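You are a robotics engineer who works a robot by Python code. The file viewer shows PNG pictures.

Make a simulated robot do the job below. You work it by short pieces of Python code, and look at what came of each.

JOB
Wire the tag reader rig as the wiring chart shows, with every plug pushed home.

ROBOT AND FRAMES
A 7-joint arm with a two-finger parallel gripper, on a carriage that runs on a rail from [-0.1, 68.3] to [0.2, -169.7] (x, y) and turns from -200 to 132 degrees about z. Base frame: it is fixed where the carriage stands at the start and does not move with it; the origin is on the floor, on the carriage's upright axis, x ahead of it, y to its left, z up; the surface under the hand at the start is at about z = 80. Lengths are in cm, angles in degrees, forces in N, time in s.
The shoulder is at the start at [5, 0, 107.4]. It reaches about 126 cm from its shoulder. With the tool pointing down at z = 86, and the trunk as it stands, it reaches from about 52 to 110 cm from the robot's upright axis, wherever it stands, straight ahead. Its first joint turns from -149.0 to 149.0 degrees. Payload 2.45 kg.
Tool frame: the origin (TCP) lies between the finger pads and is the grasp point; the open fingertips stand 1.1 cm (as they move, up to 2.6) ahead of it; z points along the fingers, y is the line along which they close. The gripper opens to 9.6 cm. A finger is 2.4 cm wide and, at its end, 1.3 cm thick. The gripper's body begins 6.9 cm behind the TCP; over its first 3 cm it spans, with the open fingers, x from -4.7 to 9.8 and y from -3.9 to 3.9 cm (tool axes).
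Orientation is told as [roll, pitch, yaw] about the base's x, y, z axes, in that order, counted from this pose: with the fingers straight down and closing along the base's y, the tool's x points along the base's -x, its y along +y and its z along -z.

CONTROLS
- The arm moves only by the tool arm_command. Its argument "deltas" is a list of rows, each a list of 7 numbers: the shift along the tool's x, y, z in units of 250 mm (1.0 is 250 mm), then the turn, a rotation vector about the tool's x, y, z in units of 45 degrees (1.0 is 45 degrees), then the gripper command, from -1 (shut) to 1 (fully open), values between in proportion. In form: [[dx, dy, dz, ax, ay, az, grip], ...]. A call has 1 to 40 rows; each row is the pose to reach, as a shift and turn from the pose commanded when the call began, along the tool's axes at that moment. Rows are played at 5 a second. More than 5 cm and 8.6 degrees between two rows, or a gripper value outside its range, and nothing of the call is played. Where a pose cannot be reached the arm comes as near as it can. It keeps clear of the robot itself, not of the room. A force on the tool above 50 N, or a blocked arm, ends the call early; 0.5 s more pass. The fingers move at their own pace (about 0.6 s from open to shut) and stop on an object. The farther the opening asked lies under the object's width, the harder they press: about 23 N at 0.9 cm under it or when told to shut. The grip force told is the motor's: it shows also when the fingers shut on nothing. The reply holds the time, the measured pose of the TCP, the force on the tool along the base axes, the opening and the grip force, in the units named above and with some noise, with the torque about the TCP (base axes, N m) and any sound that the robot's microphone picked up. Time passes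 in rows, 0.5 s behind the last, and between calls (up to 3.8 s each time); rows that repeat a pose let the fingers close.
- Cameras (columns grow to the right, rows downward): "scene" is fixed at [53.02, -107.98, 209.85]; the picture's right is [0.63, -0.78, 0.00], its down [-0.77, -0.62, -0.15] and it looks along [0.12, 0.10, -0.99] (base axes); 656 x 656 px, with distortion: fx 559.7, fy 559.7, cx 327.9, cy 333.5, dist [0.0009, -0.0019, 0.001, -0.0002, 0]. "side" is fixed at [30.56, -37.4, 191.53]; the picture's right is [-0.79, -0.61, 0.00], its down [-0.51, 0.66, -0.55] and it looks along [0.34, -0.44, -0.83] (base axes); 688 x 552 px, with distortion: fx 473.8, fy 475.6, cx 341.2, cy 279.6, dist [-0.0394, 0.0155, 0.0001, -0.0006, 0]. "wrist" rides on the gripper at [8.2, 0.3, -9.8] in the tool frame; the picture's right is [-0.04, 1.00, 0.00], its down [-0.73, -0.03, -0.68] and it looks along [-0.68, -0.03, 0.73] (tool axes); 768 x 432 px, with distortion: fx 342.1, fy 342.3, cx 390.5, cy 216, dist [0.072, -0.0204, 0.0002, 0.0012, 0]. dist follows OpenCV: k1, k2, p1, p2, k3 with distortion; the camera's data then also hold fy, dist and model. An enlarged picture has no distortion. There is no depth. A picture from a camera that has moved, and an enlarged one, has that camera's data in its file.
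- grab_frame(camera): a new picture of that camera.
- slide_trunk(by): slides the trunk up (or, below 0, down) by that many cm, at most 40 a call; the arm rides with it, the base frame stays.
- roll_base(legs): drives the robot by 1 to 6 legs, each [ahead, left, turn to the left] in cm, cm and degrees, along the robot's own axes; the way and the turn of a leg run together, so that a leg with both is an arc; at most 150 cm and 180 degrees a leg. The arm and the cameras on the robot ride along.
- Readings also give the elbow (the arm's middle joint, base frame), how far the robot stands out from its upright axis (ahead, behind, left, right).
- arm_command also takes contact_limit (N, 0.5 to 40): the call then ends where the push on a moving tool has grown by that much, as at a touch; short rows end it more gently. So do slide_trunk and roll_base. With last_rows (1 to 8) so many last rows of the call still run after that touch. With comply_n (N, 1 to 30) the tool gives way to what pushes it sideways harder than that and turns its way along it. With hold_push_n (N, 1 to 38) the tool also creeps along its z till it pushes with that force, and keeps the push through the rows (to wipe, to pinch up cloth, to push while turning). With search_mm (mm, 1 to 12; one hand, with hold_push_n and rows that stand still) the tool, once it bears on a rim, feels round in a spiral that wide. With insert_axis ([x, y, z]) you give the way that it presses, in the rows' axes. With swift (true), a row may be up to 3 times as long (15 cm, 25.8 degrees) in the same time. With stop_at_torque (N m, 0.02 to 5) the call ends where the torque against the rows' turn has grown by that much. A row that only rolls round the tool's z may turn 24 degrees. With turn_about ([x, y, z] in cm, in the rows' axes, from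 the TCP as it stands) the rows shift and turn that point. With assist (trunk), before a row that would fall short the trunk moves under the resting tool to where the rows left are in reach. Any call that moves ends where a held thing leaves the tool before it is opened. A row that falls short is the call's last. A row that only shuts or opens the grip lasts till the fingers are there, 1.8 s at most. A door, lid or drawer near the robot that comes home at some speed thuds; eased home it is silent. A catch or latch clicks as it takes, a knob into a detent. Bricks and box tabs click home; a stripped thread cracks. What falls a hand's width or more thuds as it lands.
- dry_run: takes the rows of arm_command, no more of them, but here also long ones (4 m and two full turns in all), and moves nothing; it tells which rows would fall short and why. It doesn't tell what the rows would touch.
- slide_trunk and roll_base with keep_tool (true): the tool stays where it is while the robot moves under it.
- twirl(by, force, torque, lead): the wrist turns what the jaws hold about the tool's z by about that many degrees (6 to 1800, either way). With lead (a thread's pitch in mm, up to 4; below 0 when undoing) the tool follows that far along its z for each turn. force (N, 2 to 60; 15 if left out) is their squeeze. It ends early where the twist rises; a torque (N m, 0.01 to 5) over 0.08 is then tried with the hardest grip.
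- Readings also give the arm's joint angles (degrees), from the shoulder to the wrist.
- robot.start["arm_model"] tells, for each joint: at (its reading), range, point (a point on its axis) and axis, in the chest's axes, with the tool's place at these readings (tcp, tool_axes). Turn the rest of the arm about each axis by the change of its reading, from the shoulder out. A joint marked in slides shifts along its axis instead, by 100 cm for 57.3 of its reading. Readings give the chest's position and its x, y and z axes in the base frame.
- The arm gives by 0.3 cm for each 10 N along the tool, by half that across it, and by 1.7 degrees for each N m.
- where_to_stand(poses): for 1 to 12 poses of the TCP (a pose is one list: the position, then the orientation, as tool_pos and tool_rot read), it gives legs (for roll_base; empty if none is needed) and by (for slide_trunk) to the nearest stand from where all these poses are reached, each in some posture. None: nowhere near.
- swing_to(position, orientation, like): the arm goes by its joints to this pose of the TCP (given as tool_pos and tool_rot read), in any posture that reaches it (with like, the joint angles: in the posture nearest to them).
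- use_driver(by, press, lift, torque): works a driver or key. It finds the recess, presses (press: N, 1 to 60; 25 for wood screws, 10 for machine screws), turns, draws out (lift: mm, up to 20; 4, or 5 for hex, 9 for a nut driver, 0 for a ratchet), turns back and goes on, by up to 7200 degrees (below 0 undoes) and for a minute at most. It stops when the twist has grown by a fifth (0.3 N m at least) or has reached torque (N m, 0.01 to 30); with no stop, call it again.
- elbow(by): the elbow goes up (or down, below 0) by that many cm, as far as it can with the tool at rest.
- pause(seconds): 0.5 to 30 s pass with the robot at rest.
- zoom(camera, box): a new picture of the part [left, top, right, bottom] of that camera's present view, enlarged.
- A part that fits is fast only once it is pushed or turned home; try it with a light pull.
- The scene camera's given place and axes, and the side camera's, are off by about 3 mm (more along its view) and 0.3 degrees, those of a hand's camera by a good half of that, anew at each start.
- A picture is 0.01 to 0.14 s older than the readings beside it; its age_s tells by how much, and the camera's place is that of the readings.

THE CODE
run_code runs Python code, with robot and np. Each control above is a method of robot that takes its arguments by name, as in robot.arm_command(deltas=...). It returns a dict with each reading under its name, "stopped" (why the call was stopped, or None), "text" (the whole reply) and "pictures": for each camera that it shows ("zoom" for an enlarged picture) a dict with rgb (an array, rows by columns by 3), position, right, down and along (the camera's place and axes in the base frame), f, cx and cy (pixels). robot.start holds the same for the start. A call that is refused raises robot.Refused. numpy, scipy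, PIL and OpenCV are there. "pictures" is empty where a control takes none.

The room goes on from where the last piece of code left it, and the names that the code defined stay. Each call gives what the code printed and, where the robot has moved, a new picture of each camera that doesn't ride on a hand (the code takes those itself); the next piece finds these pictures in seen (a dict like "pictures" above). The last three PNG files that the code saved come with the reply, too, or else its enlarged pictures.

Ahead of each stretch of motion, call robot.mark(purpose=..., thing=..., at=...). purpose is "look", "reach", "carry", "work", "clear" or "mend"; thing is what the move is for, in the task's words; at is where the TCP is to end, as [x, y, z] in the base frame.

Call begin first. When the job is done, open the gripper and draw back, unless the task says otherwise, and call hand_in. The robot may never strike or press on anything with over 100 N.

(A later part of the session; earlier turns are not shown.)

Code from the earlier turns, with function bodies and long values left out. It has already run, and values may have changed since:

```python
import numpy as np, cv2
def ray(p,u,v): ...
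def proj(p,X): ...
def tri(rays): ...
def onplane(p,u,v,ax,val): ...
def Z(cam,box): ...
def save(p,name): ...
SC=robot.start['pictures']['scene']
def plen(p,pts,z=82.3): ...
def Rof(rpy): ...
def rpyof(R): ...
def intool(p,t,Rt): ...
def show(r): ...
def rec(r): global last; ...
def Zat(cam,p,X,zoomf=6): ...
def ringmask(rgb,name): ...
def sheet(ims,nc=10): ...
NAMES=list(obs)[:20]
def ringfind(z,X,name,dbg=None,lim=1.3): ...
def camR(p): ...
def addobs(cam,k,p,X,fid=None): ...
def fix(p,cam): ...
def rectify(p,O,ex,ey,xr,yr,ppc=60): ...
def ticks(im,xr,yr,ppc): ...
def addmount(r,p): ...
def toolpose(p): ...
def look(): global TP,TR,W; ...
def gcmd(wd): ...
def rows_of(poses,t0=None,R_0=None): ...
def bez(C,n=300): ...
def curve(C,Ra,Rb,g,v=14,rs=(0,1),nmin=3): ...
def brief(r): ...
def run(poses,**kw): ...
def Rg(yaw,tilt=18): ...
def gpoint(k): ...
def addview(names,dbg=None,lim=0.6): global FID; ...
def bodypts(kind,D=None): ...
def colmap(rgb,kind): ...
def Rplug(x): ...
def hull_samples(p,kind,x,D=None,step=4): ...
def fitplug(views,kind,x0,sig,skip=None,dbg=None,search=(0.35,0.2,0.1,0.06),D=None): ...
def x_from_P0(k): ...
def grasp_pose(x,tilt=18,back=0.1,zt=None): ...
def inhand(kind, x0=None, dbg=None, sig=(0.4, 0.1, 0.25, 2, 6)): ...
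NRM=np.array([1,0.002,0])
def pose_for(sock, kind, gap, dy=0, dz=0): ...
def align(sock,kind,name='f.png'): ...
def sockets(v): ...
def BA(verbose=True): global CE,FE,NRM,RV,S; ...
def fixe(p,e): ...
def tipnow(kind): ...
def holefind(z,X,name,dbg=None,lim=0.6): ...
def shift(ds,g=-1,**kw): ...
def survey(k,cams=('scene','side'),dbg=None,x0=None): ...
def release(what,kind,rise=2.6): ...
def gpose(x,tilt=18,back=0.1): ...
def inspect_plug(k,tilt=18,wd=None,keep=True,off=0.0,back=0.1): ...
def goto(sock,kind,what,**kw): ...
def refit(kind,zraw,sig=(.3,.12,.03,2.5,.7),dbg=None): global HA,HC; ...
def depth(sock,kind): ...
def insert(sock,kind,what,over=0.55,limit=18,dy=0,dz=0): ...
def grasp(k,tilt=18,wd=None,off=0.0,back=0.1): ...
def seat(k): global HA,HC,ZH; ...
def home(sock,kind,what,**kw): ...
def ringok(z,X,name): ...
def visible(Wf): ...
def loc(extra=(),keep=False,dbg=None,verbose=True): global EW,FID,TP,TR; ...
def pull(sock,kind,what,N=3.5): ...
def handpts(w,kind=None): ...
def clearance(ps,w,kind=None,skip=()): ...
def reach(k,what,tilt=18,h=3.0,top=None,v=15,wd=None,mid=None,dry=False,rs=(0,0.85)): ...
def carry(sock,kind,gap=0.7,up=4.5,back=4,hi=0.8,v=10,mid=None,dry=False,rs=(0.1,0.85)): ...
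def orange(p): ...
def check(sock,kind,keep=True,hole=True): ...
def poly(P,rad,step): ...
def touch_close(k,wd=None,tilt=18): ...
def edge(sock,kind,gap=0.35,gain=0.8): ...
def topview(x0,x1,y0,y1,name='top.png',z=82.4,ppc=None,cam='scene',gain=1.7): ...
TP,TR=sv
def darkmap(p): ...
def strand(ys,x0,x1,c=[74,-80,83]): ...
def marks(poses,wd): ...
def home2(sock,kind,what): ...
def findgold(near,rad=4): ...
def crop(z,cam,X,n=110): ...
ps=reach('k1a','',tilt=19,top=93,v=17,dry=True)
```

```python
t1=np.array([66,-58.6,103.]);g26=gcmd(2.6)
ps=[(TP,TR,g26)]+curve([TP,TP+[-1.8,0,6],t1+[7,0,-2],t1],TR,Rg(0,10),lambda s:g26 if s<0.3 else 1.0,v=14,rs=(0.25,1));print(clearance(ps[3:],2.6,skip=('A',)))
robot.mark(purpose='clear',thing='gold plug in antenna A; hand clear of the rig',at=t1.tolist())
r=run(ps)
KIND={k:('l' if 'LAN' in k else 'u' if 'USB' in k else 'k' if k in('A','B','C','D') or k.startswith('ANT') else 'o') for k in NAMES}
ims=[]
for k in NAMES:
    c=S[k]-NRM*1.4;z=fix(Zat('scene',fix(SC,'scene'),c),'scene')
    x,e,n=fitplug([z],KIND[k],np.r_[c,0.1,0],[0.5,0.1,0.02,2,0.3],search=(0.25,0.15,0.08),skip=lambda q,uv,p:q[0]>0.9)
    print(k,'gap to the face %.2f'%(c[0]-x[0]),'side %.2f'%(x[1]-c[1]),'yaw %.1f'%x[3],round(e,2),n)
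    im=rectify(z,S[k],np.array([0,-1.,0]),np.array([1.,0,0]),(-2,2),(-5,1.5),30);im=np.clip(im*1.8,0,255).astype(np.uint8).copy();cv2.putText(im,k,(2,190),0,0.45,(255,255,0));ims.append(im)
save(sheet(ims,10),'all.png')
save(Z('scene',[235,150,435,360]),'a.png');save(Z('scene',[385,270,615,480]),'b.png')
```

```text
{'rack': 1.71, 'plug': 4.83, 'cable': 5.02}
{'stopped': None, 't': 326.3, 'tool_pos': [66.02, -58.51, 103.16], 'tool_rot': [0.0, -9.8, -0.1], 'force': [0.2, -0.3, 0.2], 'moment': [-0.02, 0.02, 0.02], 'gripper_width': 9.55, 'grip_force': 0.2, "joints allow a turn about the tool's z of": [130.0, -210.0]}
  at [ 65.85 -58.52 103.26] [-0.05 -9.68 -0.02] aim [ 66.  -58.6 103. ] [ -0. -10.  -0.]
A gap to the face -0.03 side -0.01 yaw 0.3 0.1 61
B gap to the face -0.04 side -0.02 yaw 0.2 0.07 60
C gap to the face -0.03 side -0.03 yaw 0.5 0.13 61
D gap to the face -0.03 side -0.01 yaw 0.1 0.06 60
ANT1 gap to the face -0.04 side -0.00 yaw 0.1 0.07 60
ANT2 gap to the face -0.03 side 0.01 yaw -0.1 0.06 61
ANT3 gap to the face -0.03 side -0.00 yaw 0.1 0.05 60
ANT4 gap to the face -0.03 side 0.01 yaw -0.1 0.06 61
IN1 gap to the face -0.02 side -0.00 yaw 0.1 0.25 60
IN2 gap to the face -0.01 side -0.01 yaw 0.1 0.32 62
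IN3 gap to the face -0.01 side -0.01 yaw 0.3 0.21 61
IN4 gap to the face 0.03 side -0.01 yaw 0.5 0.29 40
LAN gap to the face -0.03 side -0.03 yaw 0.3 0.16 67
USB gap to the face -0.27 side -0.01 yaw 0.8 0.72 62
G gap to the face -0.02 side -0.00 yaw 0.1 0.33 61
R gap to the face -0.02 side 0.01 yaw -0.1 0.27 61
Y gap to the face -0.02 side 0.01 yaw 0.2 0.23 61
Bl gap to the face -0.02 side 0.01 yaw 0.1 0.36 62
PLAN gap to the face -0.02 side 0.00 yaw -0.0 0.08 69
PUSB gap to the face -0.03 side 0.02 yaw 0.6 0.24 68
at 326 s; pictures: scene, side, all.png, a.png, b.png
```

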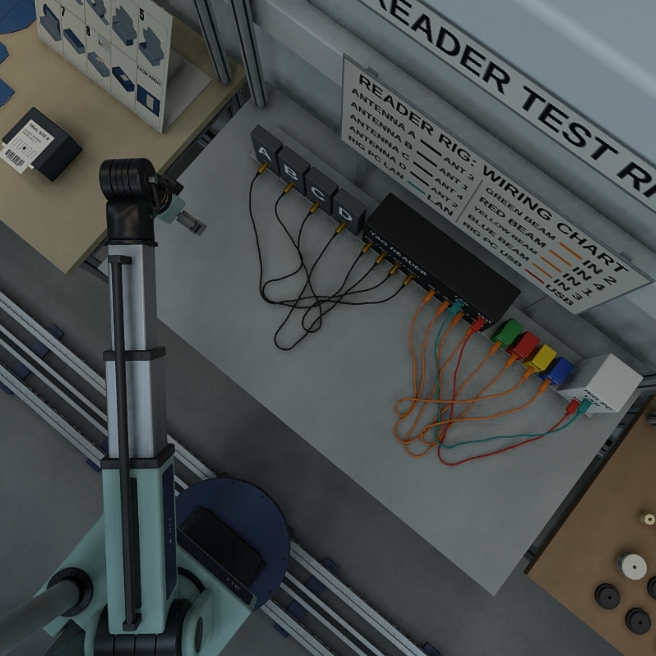

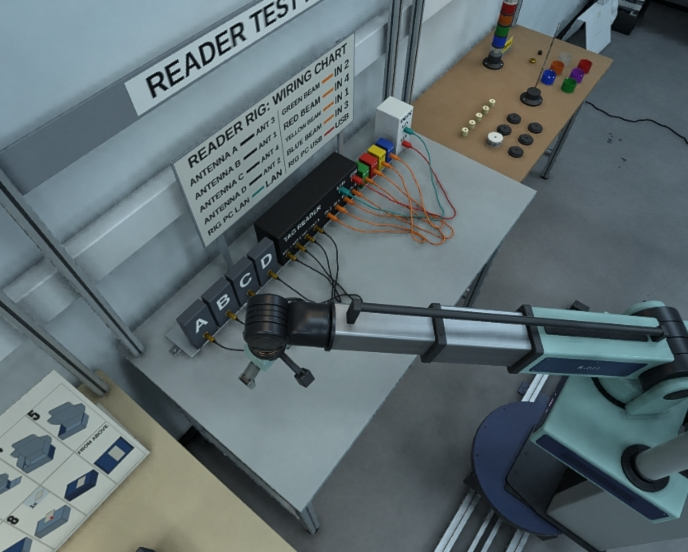

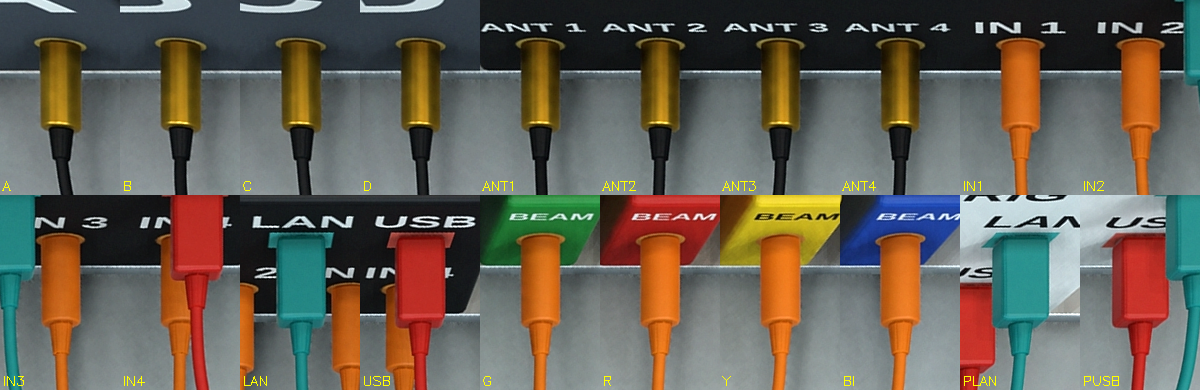

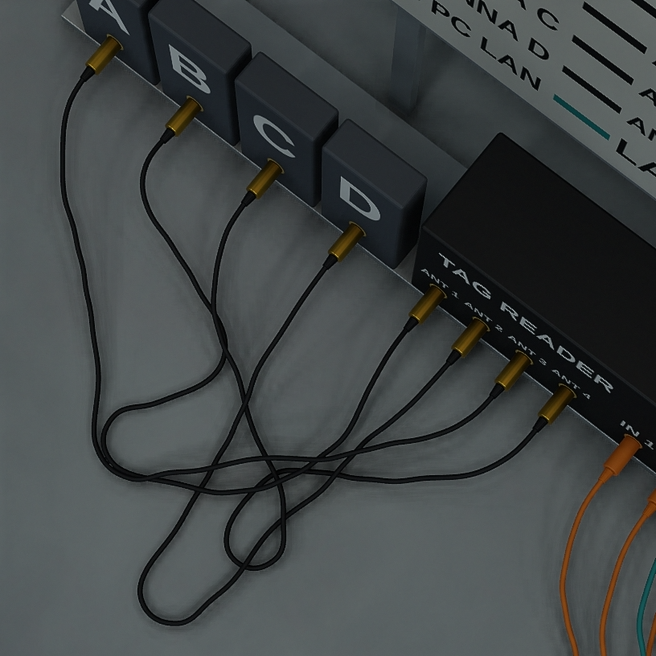

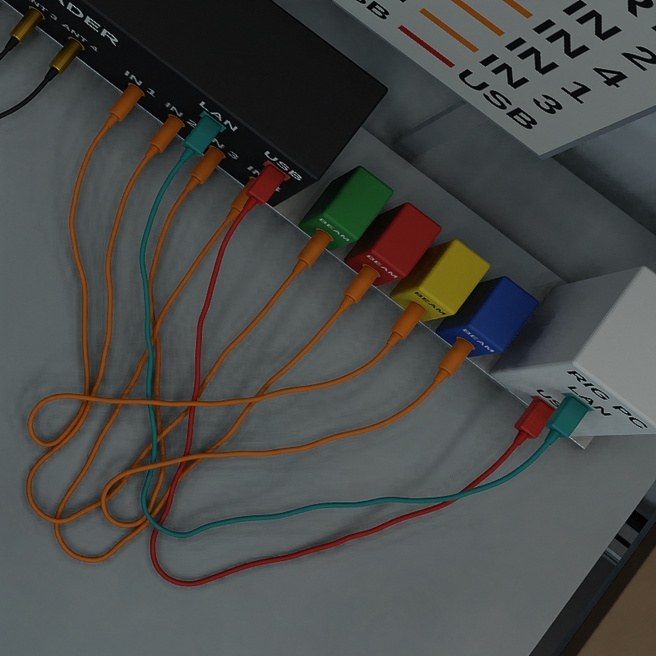

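```python
from PIL import Image
r = robot.grab_frame(camera="scene")
Image.fromarray(r["pictures"]["scene"]["rgb"]).resize((1312,1312), Image.LANCZOS).save("final_scene.png")
r2 = robot.grab_frame(camera="side")
Image.fromarray(r2["pictures"]["side"]["rgb"]).resize((1376,1104), Image.LANCZOS).save("final_side.png")
print(r2["text"][:800])
```

```text
taken
at 326 s; pictures: final_scene.png, final_side.png
```

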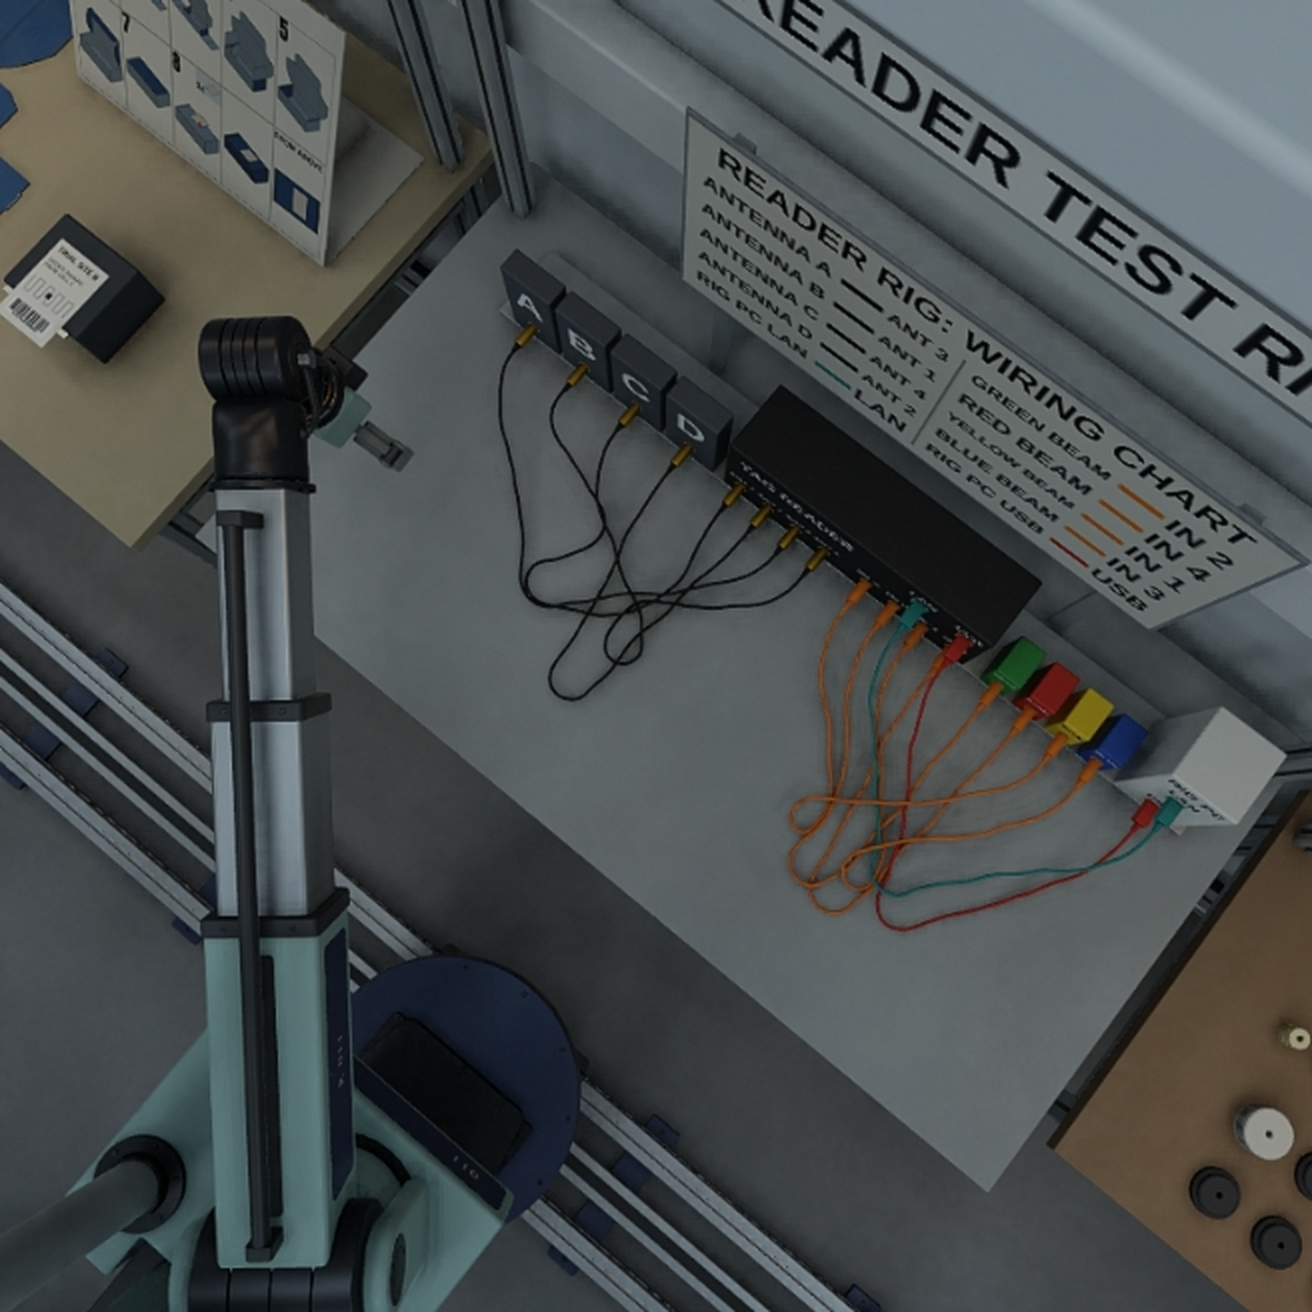

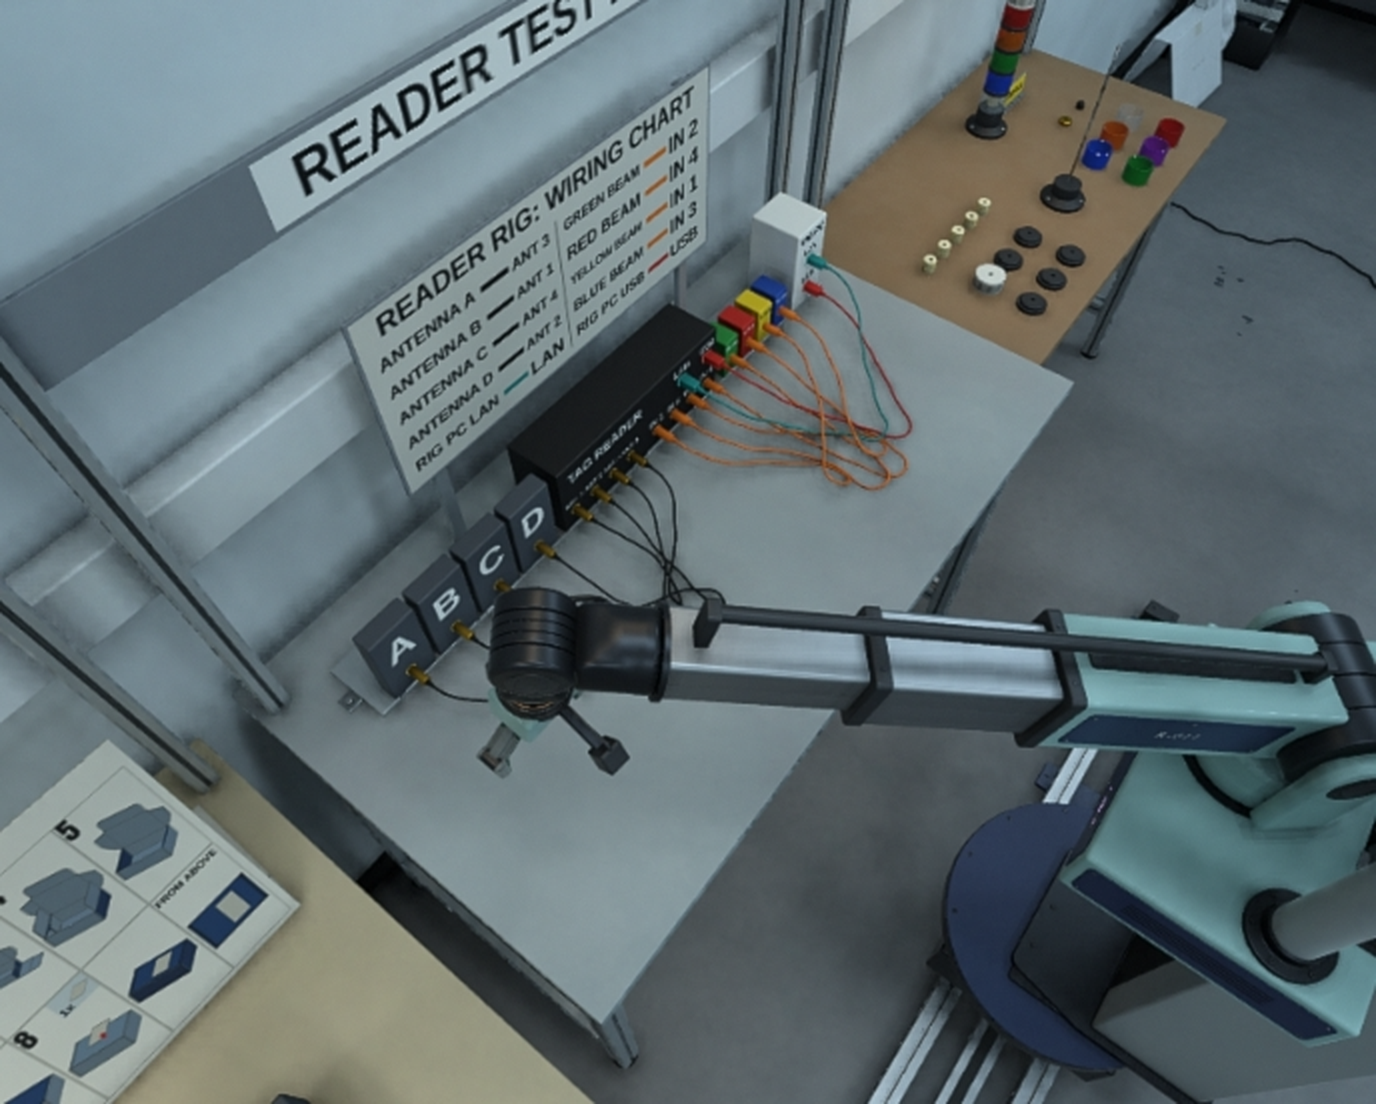

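Request:
hand_in()

```text
Handed in.
```

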